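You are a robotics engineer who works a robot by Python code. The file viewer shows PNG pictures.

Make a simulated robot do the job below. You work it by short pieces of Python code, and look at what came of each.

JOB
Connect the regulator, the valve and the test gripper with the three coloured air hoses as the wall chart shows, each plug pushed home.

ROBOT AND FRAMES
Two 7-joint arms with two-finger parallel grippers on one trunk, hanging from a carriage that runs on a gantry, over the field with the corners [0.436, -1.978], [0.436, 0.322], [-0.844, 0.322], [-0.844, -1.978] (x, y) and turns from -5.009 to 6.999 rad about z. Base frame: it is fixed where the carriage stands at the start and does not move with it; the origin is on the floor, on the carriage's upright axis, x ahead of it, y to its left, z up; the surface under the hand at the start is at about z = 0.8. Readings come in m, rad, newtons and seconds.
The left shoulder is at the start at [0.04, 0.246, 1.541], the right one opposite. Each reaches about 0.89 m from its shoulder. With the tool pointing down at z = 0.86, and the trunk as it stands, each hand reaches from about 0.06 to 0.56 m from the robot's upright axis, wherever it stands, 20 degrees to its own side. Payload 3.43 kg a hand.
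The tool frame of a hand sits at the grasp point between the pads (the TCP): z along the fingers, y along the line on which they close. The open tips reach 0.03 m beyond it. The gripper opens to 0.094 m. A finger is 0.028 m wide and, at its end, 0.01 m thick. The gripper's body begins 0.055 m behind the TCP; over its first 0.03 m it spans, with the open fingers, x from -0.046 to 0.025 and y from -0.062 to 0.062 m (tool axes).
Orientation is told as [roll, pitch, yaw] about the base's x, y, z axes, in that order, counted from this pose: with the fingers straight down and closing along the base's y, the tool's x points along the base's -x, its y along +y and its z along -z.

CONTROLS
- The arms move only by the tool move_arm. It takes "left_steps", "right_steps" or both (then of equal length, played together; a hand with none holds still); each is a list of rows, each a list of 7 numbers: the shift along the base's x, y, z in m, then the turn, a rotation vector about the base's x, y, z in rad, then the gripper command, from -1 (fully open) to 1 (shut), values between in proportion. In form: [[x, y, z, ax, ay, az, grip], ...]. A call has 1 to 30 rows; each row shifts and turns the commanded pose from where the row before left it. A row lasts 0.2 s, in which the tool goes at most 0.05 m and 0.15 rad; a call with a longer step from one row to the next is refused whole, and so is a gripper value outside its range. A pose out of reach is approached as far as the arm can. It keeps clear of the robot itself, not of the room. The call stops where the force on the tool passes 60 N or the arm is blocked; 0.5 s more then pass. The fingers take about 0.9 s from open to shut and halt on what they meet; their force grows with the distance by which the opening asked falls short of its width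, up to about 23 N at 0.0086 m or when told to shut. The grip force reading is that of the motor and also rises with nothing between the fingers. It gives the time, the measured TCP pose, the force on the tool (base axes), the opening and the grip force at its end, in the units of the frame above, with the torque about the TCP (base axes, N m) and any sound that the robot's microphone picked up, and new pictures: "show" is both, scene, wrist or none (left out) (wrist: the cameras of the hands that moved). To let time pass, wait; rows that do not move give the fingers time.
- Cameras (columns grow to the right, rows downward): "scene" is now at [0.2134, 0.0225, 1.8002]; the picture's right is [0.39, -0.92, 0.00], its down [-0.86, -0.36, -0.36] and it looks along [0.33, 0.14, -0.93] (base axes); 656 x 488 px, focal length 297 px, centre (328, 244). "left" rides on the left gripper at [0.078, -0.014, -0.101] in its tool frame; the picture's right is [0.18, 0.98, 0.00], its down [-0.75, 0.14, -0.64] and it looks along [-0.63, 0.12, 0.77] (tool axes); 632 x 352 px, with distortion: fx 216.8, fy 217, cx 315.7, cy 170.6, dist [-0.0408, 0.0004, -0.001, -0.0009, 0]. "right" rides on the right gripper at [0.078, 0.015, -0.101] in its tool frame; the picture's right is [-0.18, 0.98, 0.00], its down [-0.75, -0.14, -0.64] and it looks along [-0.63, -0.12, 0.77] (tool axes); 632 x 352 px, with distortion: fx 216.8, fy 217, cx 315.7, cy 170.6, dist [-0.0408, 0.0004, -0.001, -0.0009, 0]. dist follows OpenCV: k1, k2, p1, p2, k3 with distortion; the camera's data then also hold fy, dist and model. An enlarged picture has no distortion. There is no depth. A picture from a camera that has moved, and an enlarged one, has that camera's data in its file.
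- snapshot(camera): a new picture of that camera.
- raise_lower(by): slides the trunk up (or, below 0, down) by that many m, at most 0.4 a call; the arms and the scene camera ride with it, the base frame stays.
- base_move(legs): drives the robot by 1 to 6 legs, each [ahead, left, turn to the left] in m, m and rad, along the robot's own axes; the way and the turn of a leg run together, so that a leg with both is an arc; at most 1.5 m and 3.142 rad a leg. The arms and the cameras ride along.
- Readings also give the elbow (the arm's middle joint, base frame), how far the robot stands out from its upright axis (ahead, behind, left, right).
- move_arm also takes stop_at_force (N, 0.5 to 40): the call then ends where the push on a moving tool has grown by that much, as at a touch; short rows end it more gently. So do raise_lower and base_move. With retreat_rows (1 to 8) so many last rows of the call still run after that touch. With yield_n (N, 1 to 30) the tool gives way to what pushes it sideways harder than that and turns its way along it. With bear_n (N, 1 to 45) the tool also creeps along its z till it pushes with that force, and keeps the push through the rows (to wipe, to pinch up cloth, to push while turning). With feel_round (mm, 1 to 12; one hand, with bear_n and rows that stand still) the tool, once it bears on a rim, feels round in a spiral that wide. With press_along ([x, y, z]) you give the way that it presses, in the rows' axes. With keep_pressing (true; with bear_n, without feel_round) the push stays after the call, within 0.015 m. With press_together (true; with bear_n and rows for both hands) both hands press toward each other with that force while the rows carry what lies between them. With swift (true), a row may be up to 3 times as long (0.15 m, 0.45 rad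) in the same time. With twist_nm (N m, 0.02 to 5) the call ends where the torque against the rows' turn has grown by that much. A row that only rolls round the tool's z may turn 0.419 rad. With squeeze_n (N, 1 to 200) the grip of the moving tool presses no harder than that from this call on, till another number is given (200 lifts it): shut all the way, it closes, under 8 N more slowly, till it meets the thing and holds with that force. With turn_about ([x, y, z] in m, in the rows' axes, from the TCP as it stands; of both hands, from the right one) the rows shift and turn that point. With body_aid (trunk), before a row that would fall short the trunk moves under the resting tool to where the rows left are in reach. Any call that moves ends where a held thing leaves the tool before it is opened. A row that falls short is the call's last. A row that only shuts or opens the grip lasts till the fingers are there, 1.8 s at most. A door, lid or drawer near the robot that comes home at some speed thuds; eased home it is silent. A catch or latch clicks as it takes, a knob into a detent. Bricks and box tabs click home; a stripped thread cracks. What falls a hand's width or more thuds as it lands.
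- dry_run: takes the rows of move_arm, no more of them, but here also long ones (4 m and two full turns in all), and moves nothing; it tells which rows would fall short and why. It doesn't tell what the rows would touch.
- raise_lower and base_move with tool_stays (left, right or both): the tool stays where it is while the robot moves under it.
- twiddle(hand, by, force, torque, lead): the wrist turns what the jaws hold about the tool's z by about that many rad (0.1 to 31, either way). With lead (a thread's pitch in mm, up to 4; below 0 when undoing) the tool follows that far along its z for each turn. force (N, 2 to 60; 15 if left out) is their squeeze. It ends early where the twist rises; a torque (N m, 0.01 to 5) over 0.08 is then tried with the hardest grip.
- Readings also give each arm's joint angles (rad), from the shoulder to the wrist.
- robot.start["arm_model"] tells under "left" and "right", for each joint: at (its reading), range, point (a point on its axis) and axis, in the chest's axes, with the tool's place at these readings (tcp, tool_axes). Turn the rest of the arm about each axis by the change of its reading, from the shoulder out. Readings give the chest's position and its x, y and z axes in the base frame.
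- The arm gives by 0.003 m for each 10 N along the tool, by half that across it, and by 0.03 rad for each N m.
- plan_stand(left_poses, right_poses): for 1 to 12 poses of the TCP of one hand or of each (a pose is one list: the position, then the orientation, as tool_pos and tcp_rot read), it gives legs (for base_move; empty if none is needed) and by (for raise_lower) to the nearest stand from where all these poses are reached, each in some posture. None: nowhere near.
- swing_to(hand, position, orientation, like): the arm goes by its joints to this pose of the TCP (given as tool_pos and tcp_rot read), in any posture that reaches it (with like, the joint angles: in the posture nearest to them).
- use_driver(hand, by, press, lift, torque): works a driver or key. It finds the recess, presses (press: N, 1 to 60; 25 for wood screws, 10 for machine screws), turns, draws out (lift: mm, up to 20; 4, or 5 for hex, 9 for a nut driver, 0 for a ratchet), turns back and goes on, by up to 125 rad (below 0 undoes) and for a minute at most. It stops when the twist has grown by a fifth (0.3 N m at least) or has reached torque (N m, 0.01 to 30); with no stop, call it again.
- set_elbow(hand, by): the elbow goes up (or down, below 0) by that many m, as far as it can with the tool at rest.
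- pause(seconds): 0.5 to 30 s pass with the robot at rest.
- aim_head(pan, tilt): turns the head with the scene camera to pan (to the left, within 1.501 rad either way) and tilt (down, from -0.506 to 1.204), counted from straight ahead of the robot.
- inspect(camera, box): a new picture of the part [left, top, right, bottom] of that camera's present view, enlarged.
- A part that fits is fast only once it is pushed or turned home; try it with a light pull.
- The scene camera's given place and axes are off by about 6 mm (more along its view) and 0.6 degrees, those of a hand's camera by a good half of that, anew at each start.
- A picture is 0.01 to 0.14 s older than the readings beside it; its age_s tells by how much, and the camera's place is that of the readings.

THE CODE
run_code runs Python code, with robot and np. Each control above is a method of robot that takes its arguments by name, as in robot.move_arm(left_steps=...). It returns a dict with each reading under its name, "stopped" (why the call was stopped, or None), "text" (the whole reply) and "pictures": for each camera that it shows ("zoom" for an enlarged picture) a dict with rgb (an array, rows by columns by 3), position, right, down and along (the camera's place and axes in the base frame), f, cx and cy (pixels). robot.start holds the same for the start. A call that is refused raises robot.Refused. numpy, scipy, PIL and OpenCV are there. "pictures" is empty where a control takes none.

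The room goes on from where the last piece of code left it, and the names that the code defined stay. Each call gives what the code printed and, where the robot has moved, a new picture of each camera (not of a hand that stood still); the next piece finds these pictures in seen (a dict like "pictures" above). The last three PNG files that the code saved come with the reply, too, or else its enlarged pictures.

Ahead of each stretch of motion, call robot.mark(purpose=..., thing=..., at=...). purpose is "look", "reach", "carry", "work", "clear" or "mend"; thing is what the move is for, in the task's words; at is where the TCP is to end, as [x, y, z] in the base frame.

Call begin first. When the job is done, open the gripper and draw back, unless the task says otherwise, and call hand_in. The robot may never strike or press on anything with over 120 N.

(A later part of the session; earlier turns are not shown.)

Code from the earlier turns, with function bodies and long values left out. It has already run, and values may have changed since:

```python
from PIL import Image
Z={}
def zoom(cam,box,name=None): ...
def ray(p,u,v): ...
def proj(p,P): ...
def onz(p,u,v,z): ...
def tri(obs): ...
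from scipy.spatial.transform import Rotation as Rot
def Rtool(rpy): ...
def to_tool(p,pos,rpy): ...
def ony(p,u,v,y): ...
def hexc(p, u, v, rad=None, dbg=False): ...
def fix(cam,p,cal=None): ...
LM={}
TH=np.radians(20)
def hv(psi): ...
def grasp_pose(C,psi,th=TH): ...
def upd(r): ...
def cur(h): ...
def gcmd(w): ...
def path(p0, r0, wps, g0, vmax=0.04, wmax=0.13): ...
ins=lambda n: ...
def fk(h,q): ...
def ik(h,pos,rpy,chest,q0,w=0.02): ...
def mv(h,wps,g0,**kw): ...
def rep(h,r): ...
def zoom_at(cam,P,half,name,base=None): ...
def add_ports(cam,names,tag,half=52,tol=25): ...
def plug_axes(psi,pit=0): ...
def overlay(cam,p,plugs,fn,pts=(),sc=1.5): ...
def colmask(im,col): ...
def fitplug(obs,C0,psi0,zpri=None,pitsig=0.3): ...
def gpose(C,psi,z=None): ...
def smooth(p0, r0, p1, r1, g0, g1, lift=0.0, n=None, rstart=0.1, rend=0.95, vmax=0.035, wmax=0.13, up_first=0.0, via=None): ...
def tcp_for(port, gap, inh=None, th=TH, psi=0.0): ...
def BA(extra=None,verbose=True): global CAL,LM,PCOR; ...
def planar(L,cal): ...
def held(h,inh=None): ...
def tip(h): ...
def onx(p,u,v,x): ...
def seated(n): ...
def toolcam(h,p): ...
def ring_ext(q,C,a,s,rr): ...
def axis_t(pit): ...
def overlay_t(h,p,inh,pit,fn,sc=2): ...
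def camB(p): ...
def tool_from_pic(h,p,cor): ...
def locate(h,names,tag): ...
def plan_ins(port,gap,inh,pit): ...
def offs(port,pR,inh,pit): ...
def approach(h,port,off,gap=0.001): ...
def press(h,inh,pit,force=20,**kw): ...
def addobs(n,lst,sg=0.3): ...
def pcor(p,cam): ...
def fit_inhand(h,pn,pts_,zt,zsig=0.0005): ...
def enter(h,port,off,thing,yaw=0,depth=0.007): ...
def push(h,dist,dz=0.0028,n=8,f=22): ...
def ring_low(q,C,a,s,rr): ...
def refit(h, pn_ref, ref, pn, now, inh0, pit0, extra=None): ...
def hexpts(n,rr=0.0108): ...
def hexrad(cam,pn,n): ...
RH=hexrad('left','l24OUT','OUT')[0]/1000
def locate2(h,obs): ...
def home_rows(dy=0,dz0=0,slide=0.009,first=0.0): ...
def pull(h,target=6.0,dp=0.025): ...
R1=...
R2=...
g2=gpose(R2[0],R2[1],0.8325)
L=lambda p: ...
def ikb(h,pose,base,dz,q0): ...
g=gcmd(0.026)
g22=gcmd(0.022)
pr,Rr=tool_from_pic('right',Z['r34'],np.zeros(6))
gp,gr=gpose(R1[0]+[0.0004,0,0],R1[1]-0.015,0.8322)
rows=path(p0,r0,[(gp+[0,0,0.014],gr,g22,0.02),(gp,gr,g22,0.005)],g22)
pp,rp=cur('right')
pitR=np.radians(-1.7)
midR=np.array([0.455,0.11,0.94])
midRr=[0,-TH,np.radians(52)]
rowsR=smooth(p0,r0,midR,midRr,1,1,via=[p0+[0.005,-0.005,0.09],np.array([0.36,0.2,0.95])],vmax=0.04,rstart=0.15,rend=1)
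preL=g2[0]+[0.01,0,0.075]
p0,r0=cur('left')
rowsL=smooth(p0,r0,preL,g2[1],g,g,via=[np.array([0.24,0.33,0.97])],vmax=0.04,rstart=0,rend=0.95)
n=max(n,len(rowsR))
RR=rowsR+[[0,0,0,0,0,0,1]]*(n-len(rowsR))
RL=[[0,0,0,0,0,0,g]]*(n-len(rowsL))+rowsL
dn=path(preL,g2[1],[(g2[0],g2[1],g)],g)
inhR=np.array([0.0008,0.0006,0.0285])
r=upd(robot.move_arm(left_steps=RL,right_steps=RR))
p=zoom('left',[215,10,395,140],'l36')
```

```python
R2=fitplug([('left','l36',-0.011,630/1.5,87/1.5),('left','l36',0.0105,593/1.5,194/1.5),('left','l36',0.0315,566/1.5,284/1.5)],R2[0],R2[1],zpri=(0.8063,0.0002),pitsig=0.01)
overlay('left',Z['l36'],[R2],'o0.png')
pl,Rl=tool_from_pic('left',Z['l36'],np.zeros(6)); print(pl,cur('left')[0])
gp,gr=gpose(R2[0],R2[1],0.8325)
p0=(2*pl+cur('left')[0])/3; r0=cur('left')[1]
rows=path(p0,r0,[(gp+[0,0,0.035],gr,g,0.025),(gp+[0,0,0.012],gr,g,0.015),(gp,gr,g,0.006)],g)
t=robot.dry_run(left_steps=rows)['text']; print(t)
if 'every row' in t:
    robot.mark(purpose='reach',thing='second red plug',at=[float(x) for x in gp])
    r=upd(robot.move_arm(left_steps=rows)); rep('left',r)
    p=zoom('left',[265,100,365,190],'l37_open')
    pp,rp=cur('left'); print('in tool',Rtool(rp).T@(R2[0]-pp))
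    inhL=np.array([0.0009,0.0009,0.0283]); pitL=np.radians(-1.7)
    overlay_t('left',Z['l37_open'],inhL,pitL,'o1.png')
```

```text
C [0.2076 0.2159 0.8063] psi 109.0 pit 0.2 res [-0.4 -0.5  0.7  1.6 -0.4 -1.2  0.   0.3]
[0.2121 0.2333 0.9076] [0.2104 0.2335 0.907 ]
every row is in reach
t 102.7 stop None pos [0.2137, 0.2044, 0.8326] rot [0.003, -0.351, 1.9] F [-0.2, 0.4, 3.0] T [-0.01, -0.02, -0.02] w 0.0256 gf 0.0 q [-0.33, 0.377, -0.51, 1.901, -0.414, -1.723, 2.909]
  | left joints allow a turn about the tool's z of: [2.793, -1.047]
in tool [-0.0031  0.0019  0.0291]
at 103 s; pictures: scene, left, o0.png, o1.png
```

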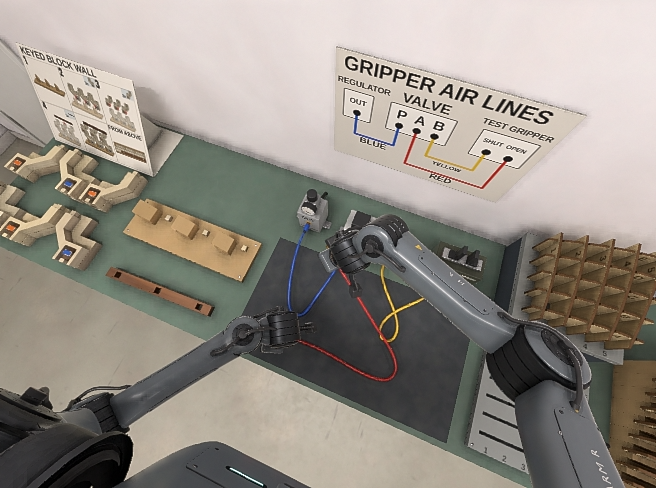

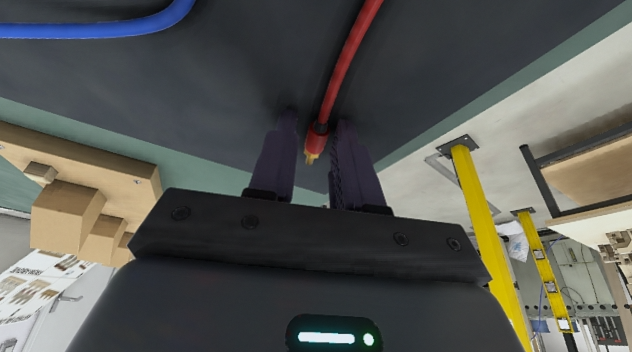

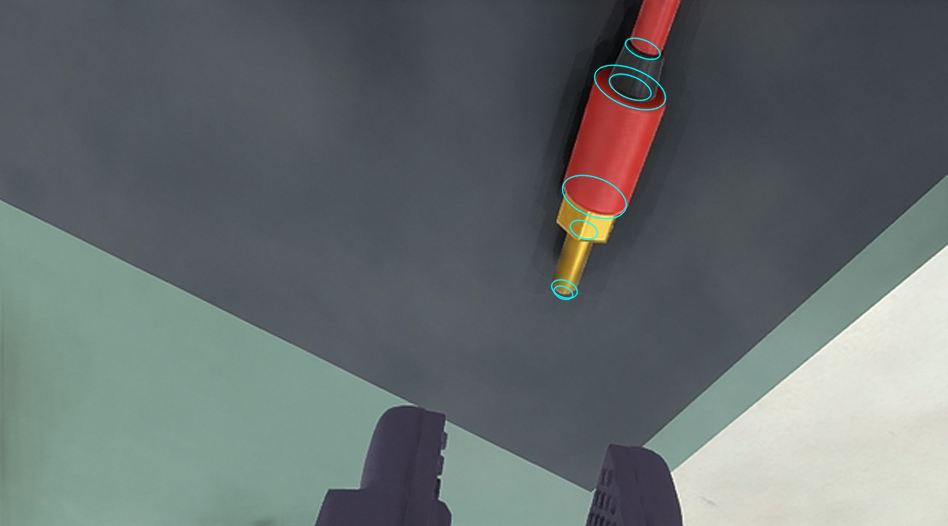

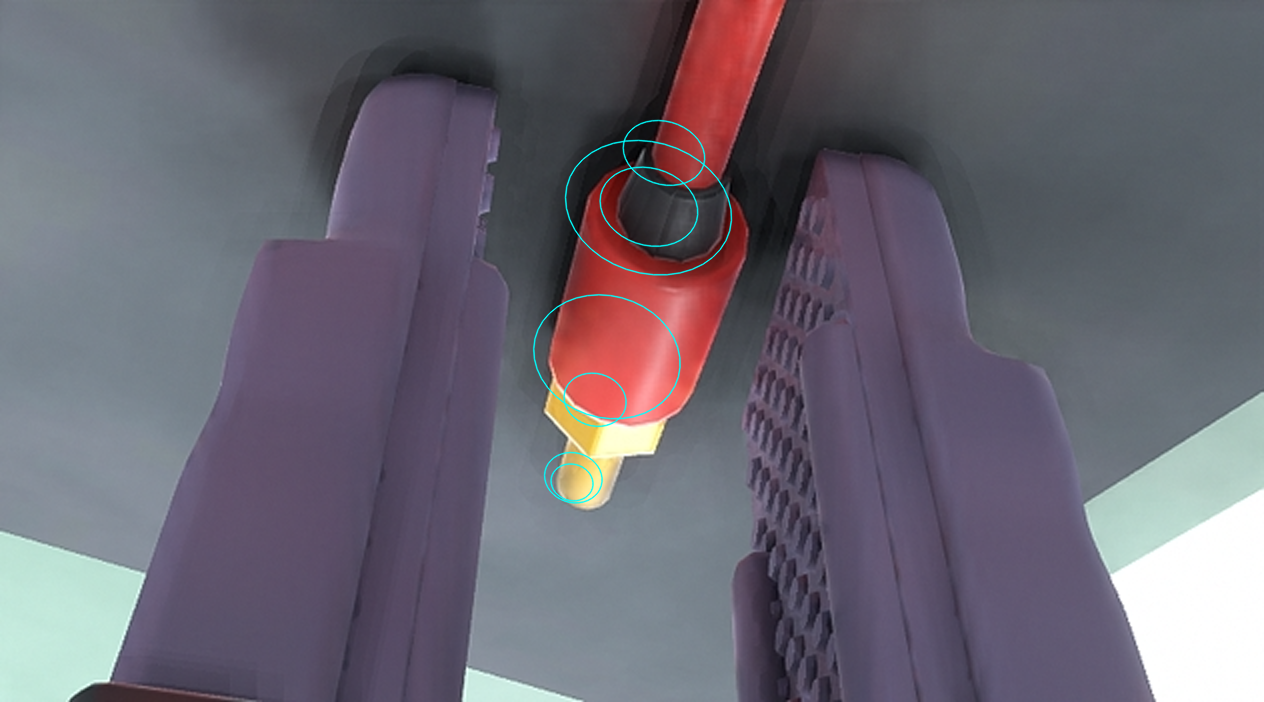

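```python
d=0.0018*hv(R2[1])+0.001*hv(R2[1]+np.pi/2)
r=upd(robot.move_arm(left_steps=[[float(d[0]),float(d[1]),0.0002,0,0,0,g],[0,0,0,0,0,0,1]])); rep('left',r)
p=zoom('left',[265,100,365,190],'l37_shut'); overlay_t('left',p,inhL,pitL,'o1.png')
def two(pL,rL,viaL,pR_,rR,viaR,n,tL=(0,1),tR=(0,1),rotL=(0.05,0.9),rotR=(0.0,0.9)):
    out=[]
    for h,p1,r1,via,tt,rot in [('left',pL,rL,viaL,tL,rotL),('right',pR_,rR,viaR,tR,rotR)]:
        p0,r0=cur(h); c=[p0]+[np.array(v) for v in via]+[p1]; rv=(Rot.from_euler('xyz',r1)*Rot.from_euler('xyz',r0).inv()).as_rotvec()
        def bez(t):
            q=list(c)
            while len(q)>1: q=[a*(1-t)+b*t for a,b in zip(q[:-1],q[1:])]
            return q[0]
        ts=np.linspace(0,1,n+1); u=np.clip((ts-tt[0])/(tt[1]-tt[0]),0,1); es=0.5*u+0.5*(3*u**2-2*u**3)
        P=np.array([bez(e) for e in es]); fr=np.clip((ts-rot[0])/(rot[1]-rot[0]),0,1)
        out.append(([[float(x) for x in [*(P[i+1]-P[i]),*(rv*(fr[i+1]-fr[i])),1]] for i in range(n)],P))
    return out
pL,rL=plan_ins('A',0.012,inhL,pitL); pRr,rRr=plan_ins('OPEN',0.012,inhR,pitR)
l0=cur('left')[0]; r0_=cur('right')[0]
(RL,PLs),(RR,PRs)=two(pL,rL,[l0+[0.0,0,0.12],np.array([0.36,0.14,0.97]),pL+[-0.04,0,0.03]],pRr,rRr,[np.array([0.47,-0.03,0.98]),np.array([0.46,-0.2,0.98]),pRr+[-0.035,0,0.02]],19,tR=(0,0.95),rotR=(0,0.7))
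print(np.c_[PLs,PRs,np.linalg.norm(PLs-PRs,axis=1)].round(3))
print(max(np.linalg.norm(np.array(RL+RR)[:,:3],axis=1)),max(np.linalg.norm(np.array(RL+RR)[:,3:6],axis=1)),robot.dry_run(left_steps=RL,right_steps=RR)['text'])
```

```text
t 103.7 stop None pos [0.2131, 0.2054, 0.833] rot [0.002, -0.347, 1.893] F [1.6, -0.6, 2.7] T [-0.06, -0.07, 0.01] w 0.0128 gf 23.1 q [-0.332, 0.386, -0.513, 1.906, -0.417, -1.716, 2.908]
  | left joints allow a turn about the tool's z of: [2.793, -1.222]
[[ 0.213  0.205  0.833  0.456  0.112  0.939  0.28 ]
 [ 0.214  0.205  0.847  0.457  0.094  0.944  0.285]
 [ 0.217  0.204  0.863  0.459  0.07   0.949  0.29 ]
 [ 0.223  0.201  0.879  0.461  0.043  0.955  0.295]
 [ 0.233  0.196  0.895  0.462  0.012  0.959  0.301]
 [ 0.247  0.188  0.909  0.463 -0.022  0.962  0.306]
 [ 0.265  0.178  0.921  0.463 -0.056  0.963  0.31 ]
 [ 0.286  0.166  0.929  0.464 -0.09   0.961  0.313]
 [ 0.309  0.152  0.934  0.464 -0.122  0.957  0.315]
 [ 0.334  0.136  0.936  0.464 -0.15   0.95   0.315]
 [ 0.359  0.119  0.934  0.465 -0.175  0.941  0.313]
 [ 0.384  0.103  0.929  0.467 -0.196  0.931  0.31 ]
 [ 0.407  0.086  0.923  0.469 -0.212  0.919  0.305]
 [ 0.428  0.072  0.915  0.473 -0.224  0.908  0.3  ]
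 [ 0.446  0.059  0.907  0.477 -0.232  0.898  0.294]
 [ 0.461  0.05   0.898  0.481 -0.238  0.89   0.288]
 [ 0.474  0.043  0.891  0.486 -0.24   0.883  0.283]
 [ 0.483  0.038  0.884  0.491 -0.242  0.878  0.28 ]
 [ 0.491  0.036  0.879  0.495 -0.242  0.875  0.278]
 [ 0.496  0.035  0.875  0.495 -0.242  0.875  0.277]]
0.03423666661804086 0.11726884757459619 every row is in reach
at 104 s; pictures: scene, left, o1.png
```

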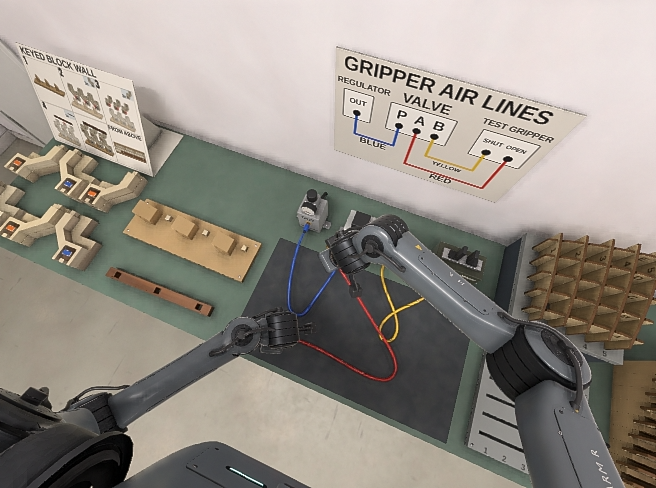

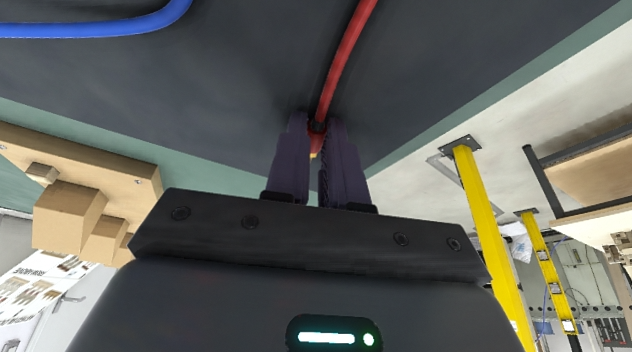

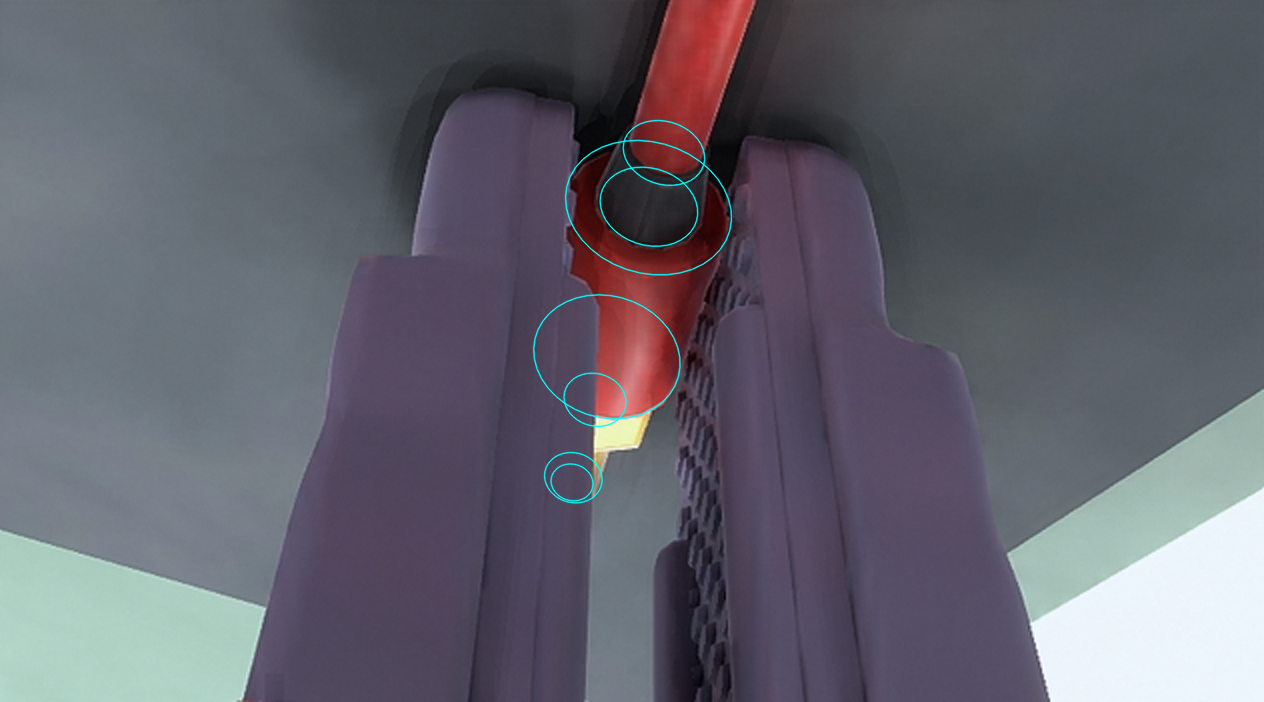

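```python
inhL=np.array([0.0001,0.0003,0.0286])
pL,rL=plan_ins('A',0.012,inhL,pitL)
(RL,PLs),(RR,PRs)=two(pL,rL,[l0+[0.0,0,0.12],np.array([0.36,0.14,0.97]),pL+[-0.04,0,0.03]],pRr,rRr,[np.array([0.47,-0.03,0.98]),np.array([0.46,-0.2,0.98]),pRr+[-0.035,0,0.02]],19,tR=(0,0.95),rotR=(0,0.7))
robot.mark(purpose='carry',thing='red hose plugs to valve port A and test gripper port OPEN',at=[float(x) for x in pL])
r=upd(robot.move_arm(left_steps=RL,right_steps=RR)); rep('left',r); rep('right',r)
pLR=locate('left',['OPEN'],'l38') if False else None
pLt=zoom('left',[265,100,365,190],'l38t'); overlay_t('left',pLt,inhL,pitL,'o1.png')
pRt=zoom('right',[270,110,360,200],'r38t'); overlay_t('right',pRt,inhR,pitR,'o2.png')
p=zoom('right',[215,95,455,230],'r38w'); overlay('right',p,[seated('SHUT')],'o3.png',hexpts('OPEN',RH)+hexpts('SHUT',RH)+[LM['boltG'],LM['GbotL'],LM['GbotR']],sc=2)
```

```text
t 108.0 stop None pos [0.4939, 0.0367, 0.8741] rot [0.006, -0.377, 0.007] F [0.8, -0.2, 0.2] T [-0.04, -0.02, 0.02] w 0.0128 gf 23.0 q [0.525, 0.26, -1.002, 1.391, -0.71, -1.166, 1.674]
  | left joints allow a turn about the tool's z of: [6.109, -3.142]
  | right joints allow a turn about the tool's z of: [3.491, -5.585]
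t 108.0 stop None pos [0.4939, -0.2452, 0.876] rot [0.009, -0.378, -0.001] F [-1.0, 0.2, -0.6] T [0.0, 0.01, 0.0] w 0.0127 gf 23.1 q [0.709, 0.792, -1.265, 1.583, -0.761, -0.728, 1.892]
  | left joints allow a turn about the tool's z of: [6.109, -3.142]
  | right joints allow a turn about the tool's z of: [3.491, -5.585]
at 108 s; pictures: scene, right, left, o1.png, o2.png, o3.png
```

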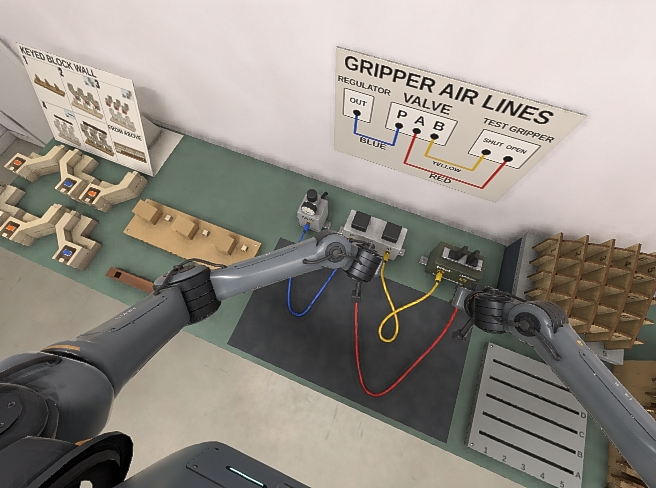

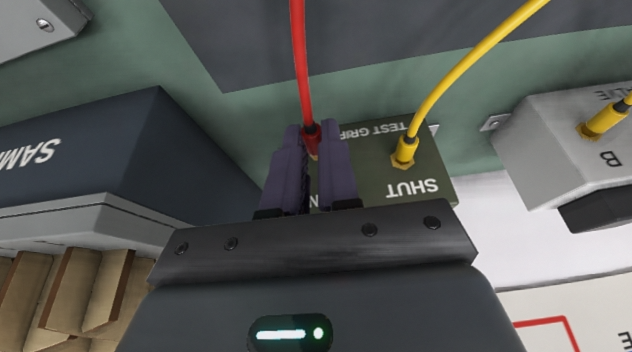

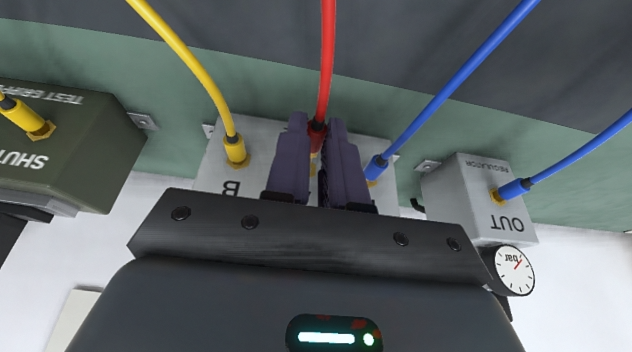

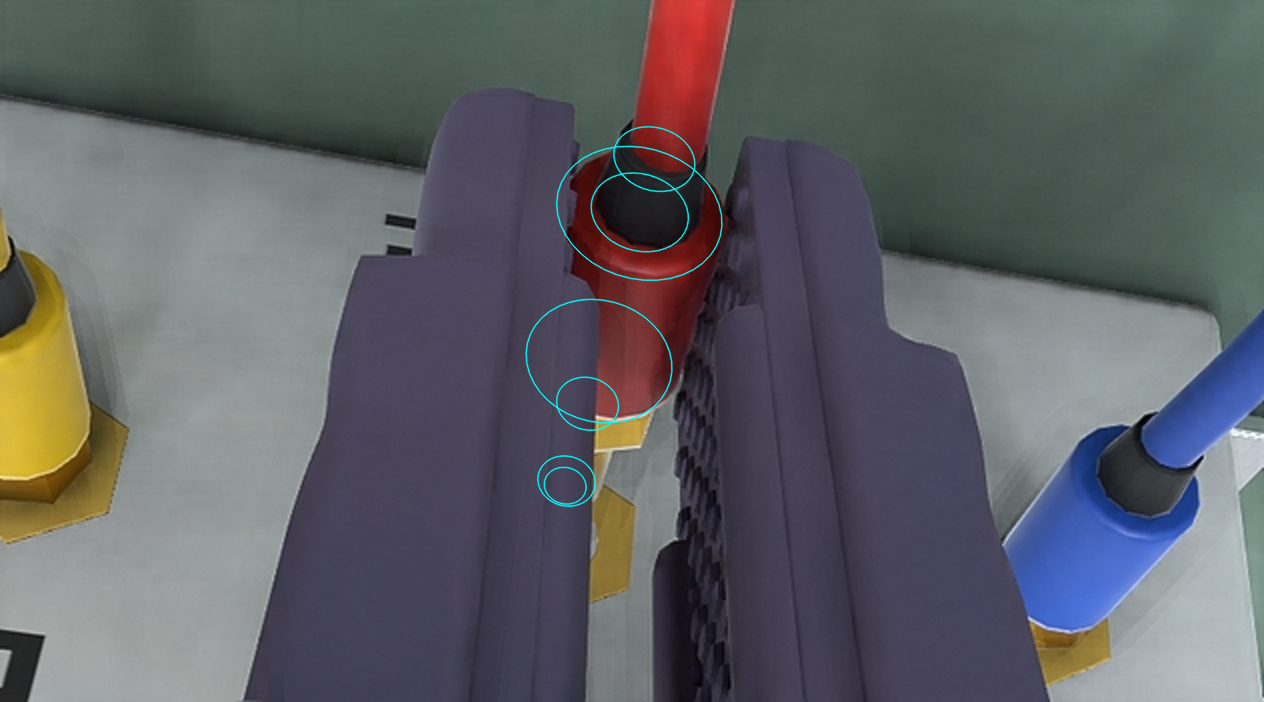

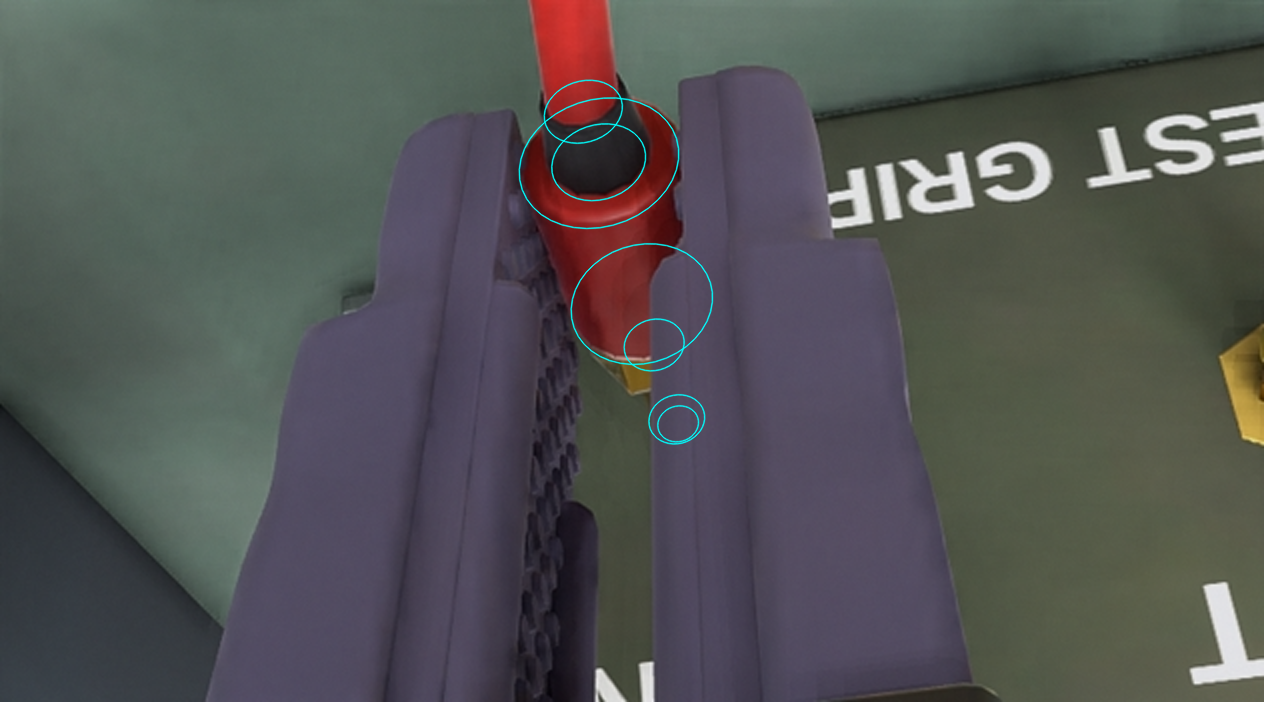

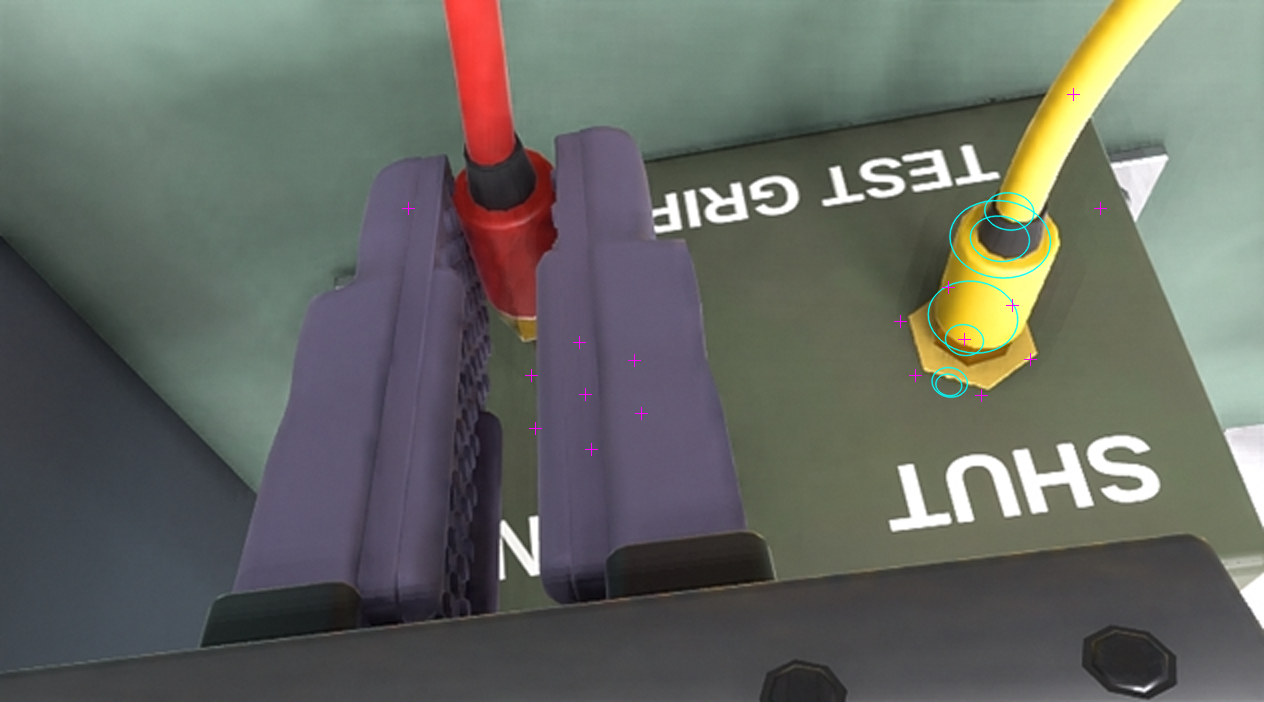

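```python
inhL=np.array([0.0001,0.0008,0.0286])
RHc=RH+0.0001
hA,hB,hP,hS,hO=[hexpts(n,RHc) for n in['A','B','P','SHUT','OPEN']]
p=Z['l38t']
pL_=locate2('left',[(p,hA[2],635/2,505/2,0.2),(p,hA[1],628/2,589/2,0.2),(p,hB[2],128/2,429/2,0.2),(p,hB[1],107/2,513/2,0.2),(p,hB[0],8/2,541/2,0.2),(p,hP[1],1110/2,657/2,0.25)]); offL,aL=offs('A',pL_,inhL,pitL)
p=Z['r38w']
pR_=locate2('right',[(p,hS[0],989/2,389/2,0.2),(p,hS[1],1037/2,353/2,0.2),(p,hS[5],923/2,370/2,0.2),(p,hS[4],909/2,314/2,0.2)]); offR,aR=offs('OPEN',pR_,inhR,pitR)
b=robot.snapshot(camera='scene')['pictures']['scene']; p=zoom_at('scene',LM['OPEN'],25,'s38',b)
overlay('scene',p,[(pR_[0]+pR_[1]@inhR,np.arctan2(aR[1],aR[0]),np.arcsin(aR[2])),seated('SHUT')],'o1.png',[LM['OPEN']])
p=zoom('right',[560,95,632,160],'r38B'); overlay('right',p,[],'o2.png',hB,sc=2)
```

```text
cor [-2.6 -2.6 -1.2 -1.   1.3 -0.5] res [-0.3 -0.6 -0.2 -0.5  1.  -1.   0.7 -0.2 -1.6  2.1  0.   0.7]
tool [0.4943 0.0357 0.8759] tip-port [-12.5   0.5   0.8] axis [1.     0.0067 0.002 ]
cor [-1.6 -2.1  0.1 -0.9  0.6 -0.1] res [ 0.   0.5  1.6 -0.2 -0.4 -0.8 -1.6  0.8]
tool [ 0.494  -0.2468  0.8763] tip-port [-13.3  -4.8   1. ] axis [ 1.     -0.0007  0.0001]
at 108 s; pictures: o1.png, o2.png
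```

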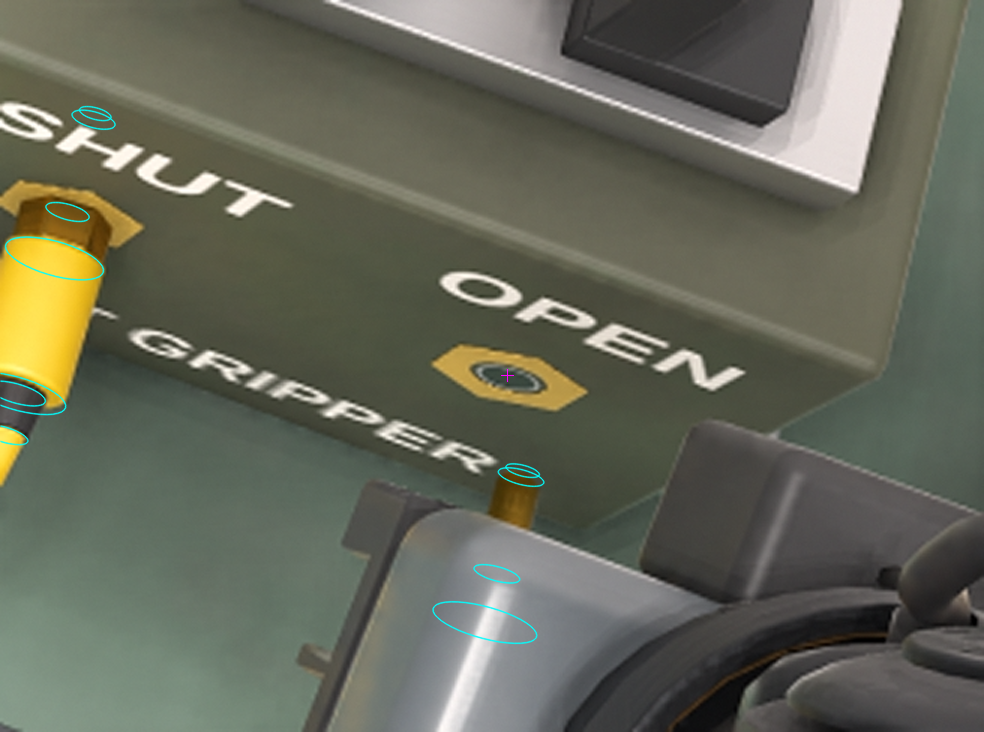

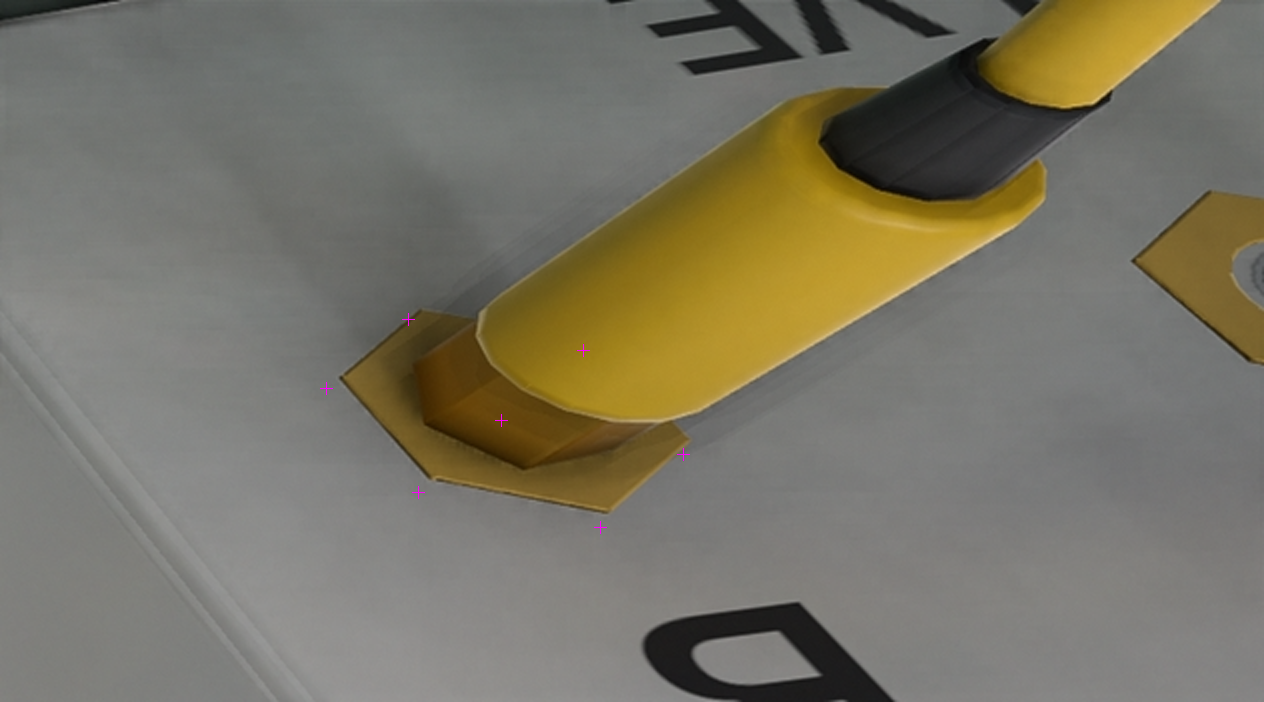

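```python
r=enter('right','OPEN',np.array([-0.0133,-0.0044,0.0004]),'push red plug home in OPEN',depth=0.0025)
p=zoom('right',[215,95,455,230],'r39w'); overlay('right',p,[],'o3.png',hO+hS,sc=2)
b=robot.snapshot(camera='scene')['pictures']['scene']; p=zoom_at('scene',LM['OPEN'],25,'s39',b); Image.fromarray(p['rgb']).save('o1.png')
p=zoom('right',[270,110,360,200],'r39t'); overlay_t('right',p,inhR,pitR,'o2.png')
```

```text
t 110.2 stop None pos [0.5101, -0.2414, 0.875] rot [0.009, -0.378, -0.001] F [-0.8, 0.4, 0.4] T [0.02, 0.0, -0.02] w 0.0127 gf 22.9 q [0.728, 0.752, -1.257, 1.524, -0.771, -0.716, 1.874]
  | right joints allow a turn about the tool's z of: [3.491, -5.585]
at 110 s; pictures: scene, right, o3.png, o1.png, o2.png
```

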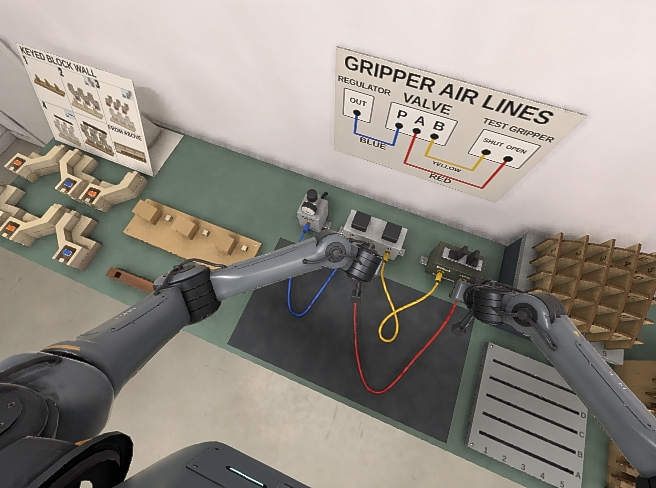

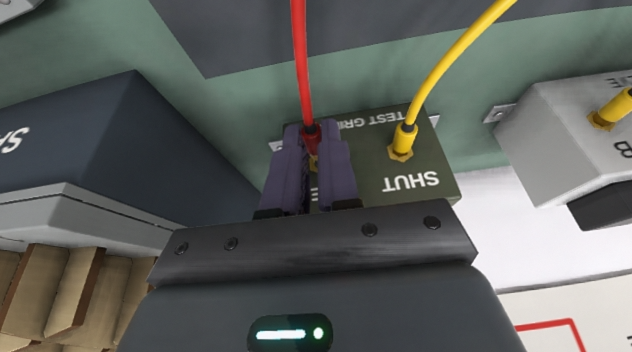

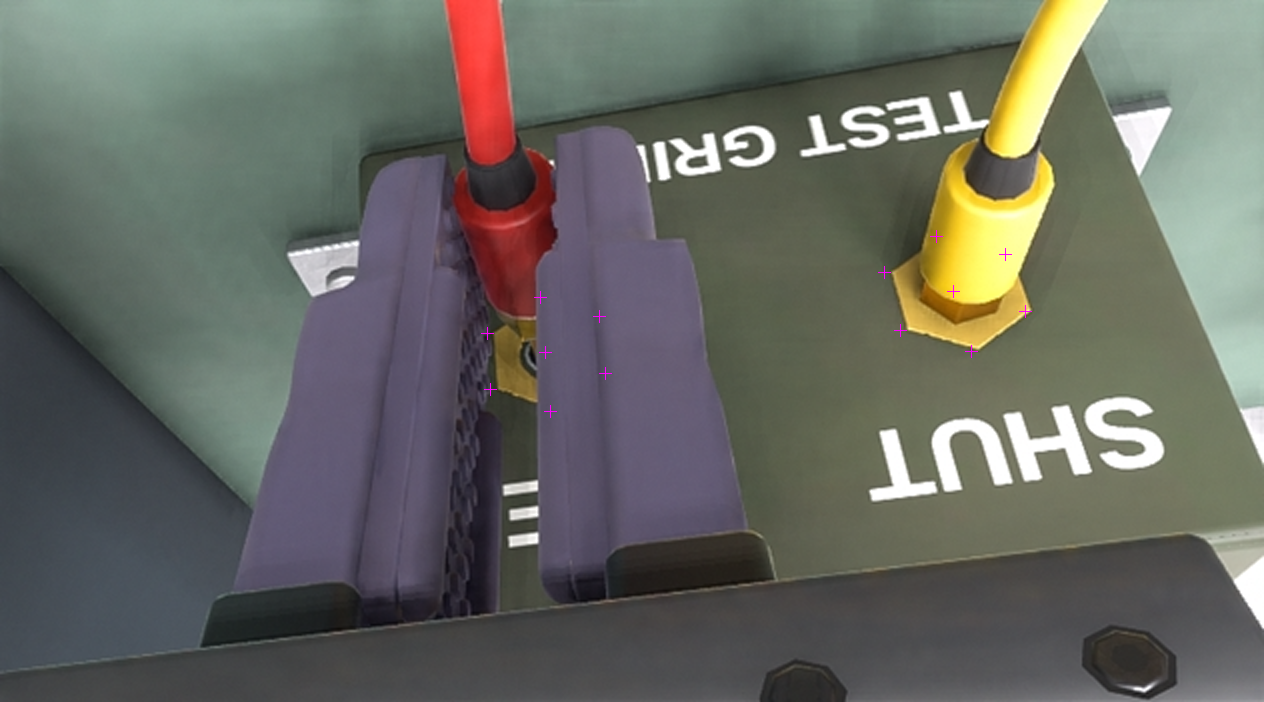

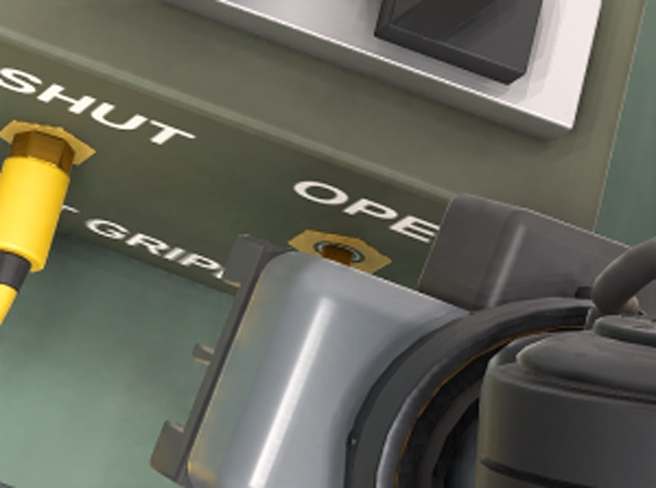

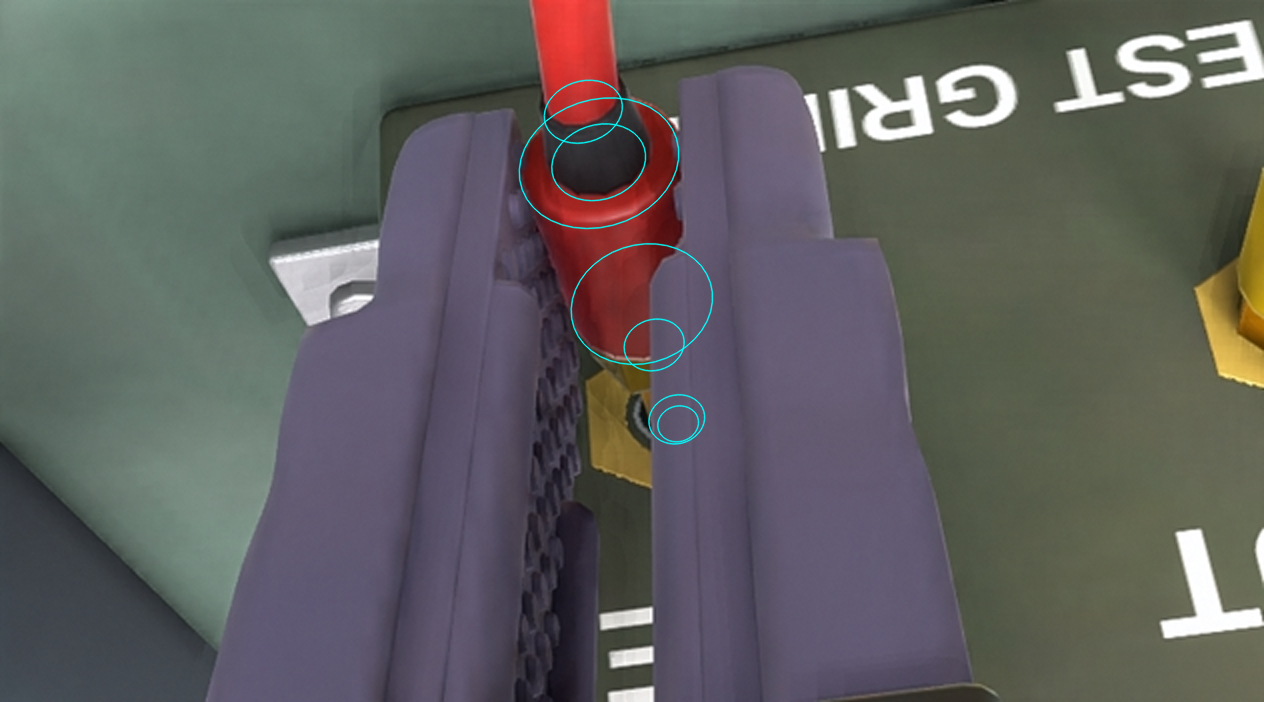

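```python
p=Z['r39w']
pR_=locate2('right',[(p,hS[0],978/2,349/2,0.2),(p,hS[1],1031/2,311/2,0.2),(p,hS[5],908/2,330/2,0.2),(p,hS[4],892/2,272/2,0.2),(Z['r39t'],hO[4],587/2,381/2,0.2),(Z['r39t'],hO[5],592/2,466/2,0.2)]); offR,aR=offs('OPEN',pR_,inhR,pitR)
dy=float(np.clip(-offR[1],-0.0006,0.0006)); dz=float(np.clip(-offR[2],-0.0006,0.0006))+0.0006
r=upd(robot.move_arm(right_steps=home_rows(dy,dz,slide=0.009,first=0.0018),stop_at_force=27)); rep('right',r)
p=zoom('right',[270,110,360,200],'r40t'); overlay_t('right',p,inhR,pitR,'o1.png')
if 'snap' in r['text']:
    robot.mark(purpose='work',thing='light pull on red plug in OPEN',at=[float(x) for x in cur('right')[0]-[0.001,0,0]])
    pull('right',target=4.0)
    p=zoom('right',[270,110,360,200],'r41t'); overlay_t('right',p,inhR,pitR,'o2.png')
pLt=zoom('left',[265,100,365,190],'l41t'); overlay_t('left',pLt,inhL,pitL,'o3.png')
```

```text
cor [ 0.2 -1.8  0.1 -0.9  0.  -0.3] res [ 0.5  1.1  1.1 -0.1 -1.  -0.8 -1.  -0.2 -0.2 -0.6  0.3  0.5]
tool [ 0.5098 -0.2421  0.8755] tip-port [ 2.5 -0.1  0.1] axis [ 1.     -0.0006 -0.0023]
t 113.0 stop None pos [0.5259, -0.2396, 0.8748] rot [0.001, -0.37, 0.006] F [-15.5, -1.3, -3.2] T [-0.03, 0.57, -0.07] w 0.0127 gf 22.8 q [0.752, 0.714, -1.243, 1.454, -0.798, -0.698, 1.852]
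  | right joints allow a turn about the tool's z of: [3.491, -5.585]
  | heard: snap
t 114.2 stop None pos [0.5255, -0.2394, 0.8744] rot [0.003, -0.383, -0.003] F [3.6, -1.2, -3.7] T [-0.06, 0.12, -0.09] w 0.0127 gf 23.1 q [0.752, 0.728, -1.271, 1.475, -0.766, -0.7, 1.869]
  | right joints allow a turn about the tool's z of: [3.491, -5.585]
at 114 s; pictures: scene, right, o1.png, o2.png, o3.png
```

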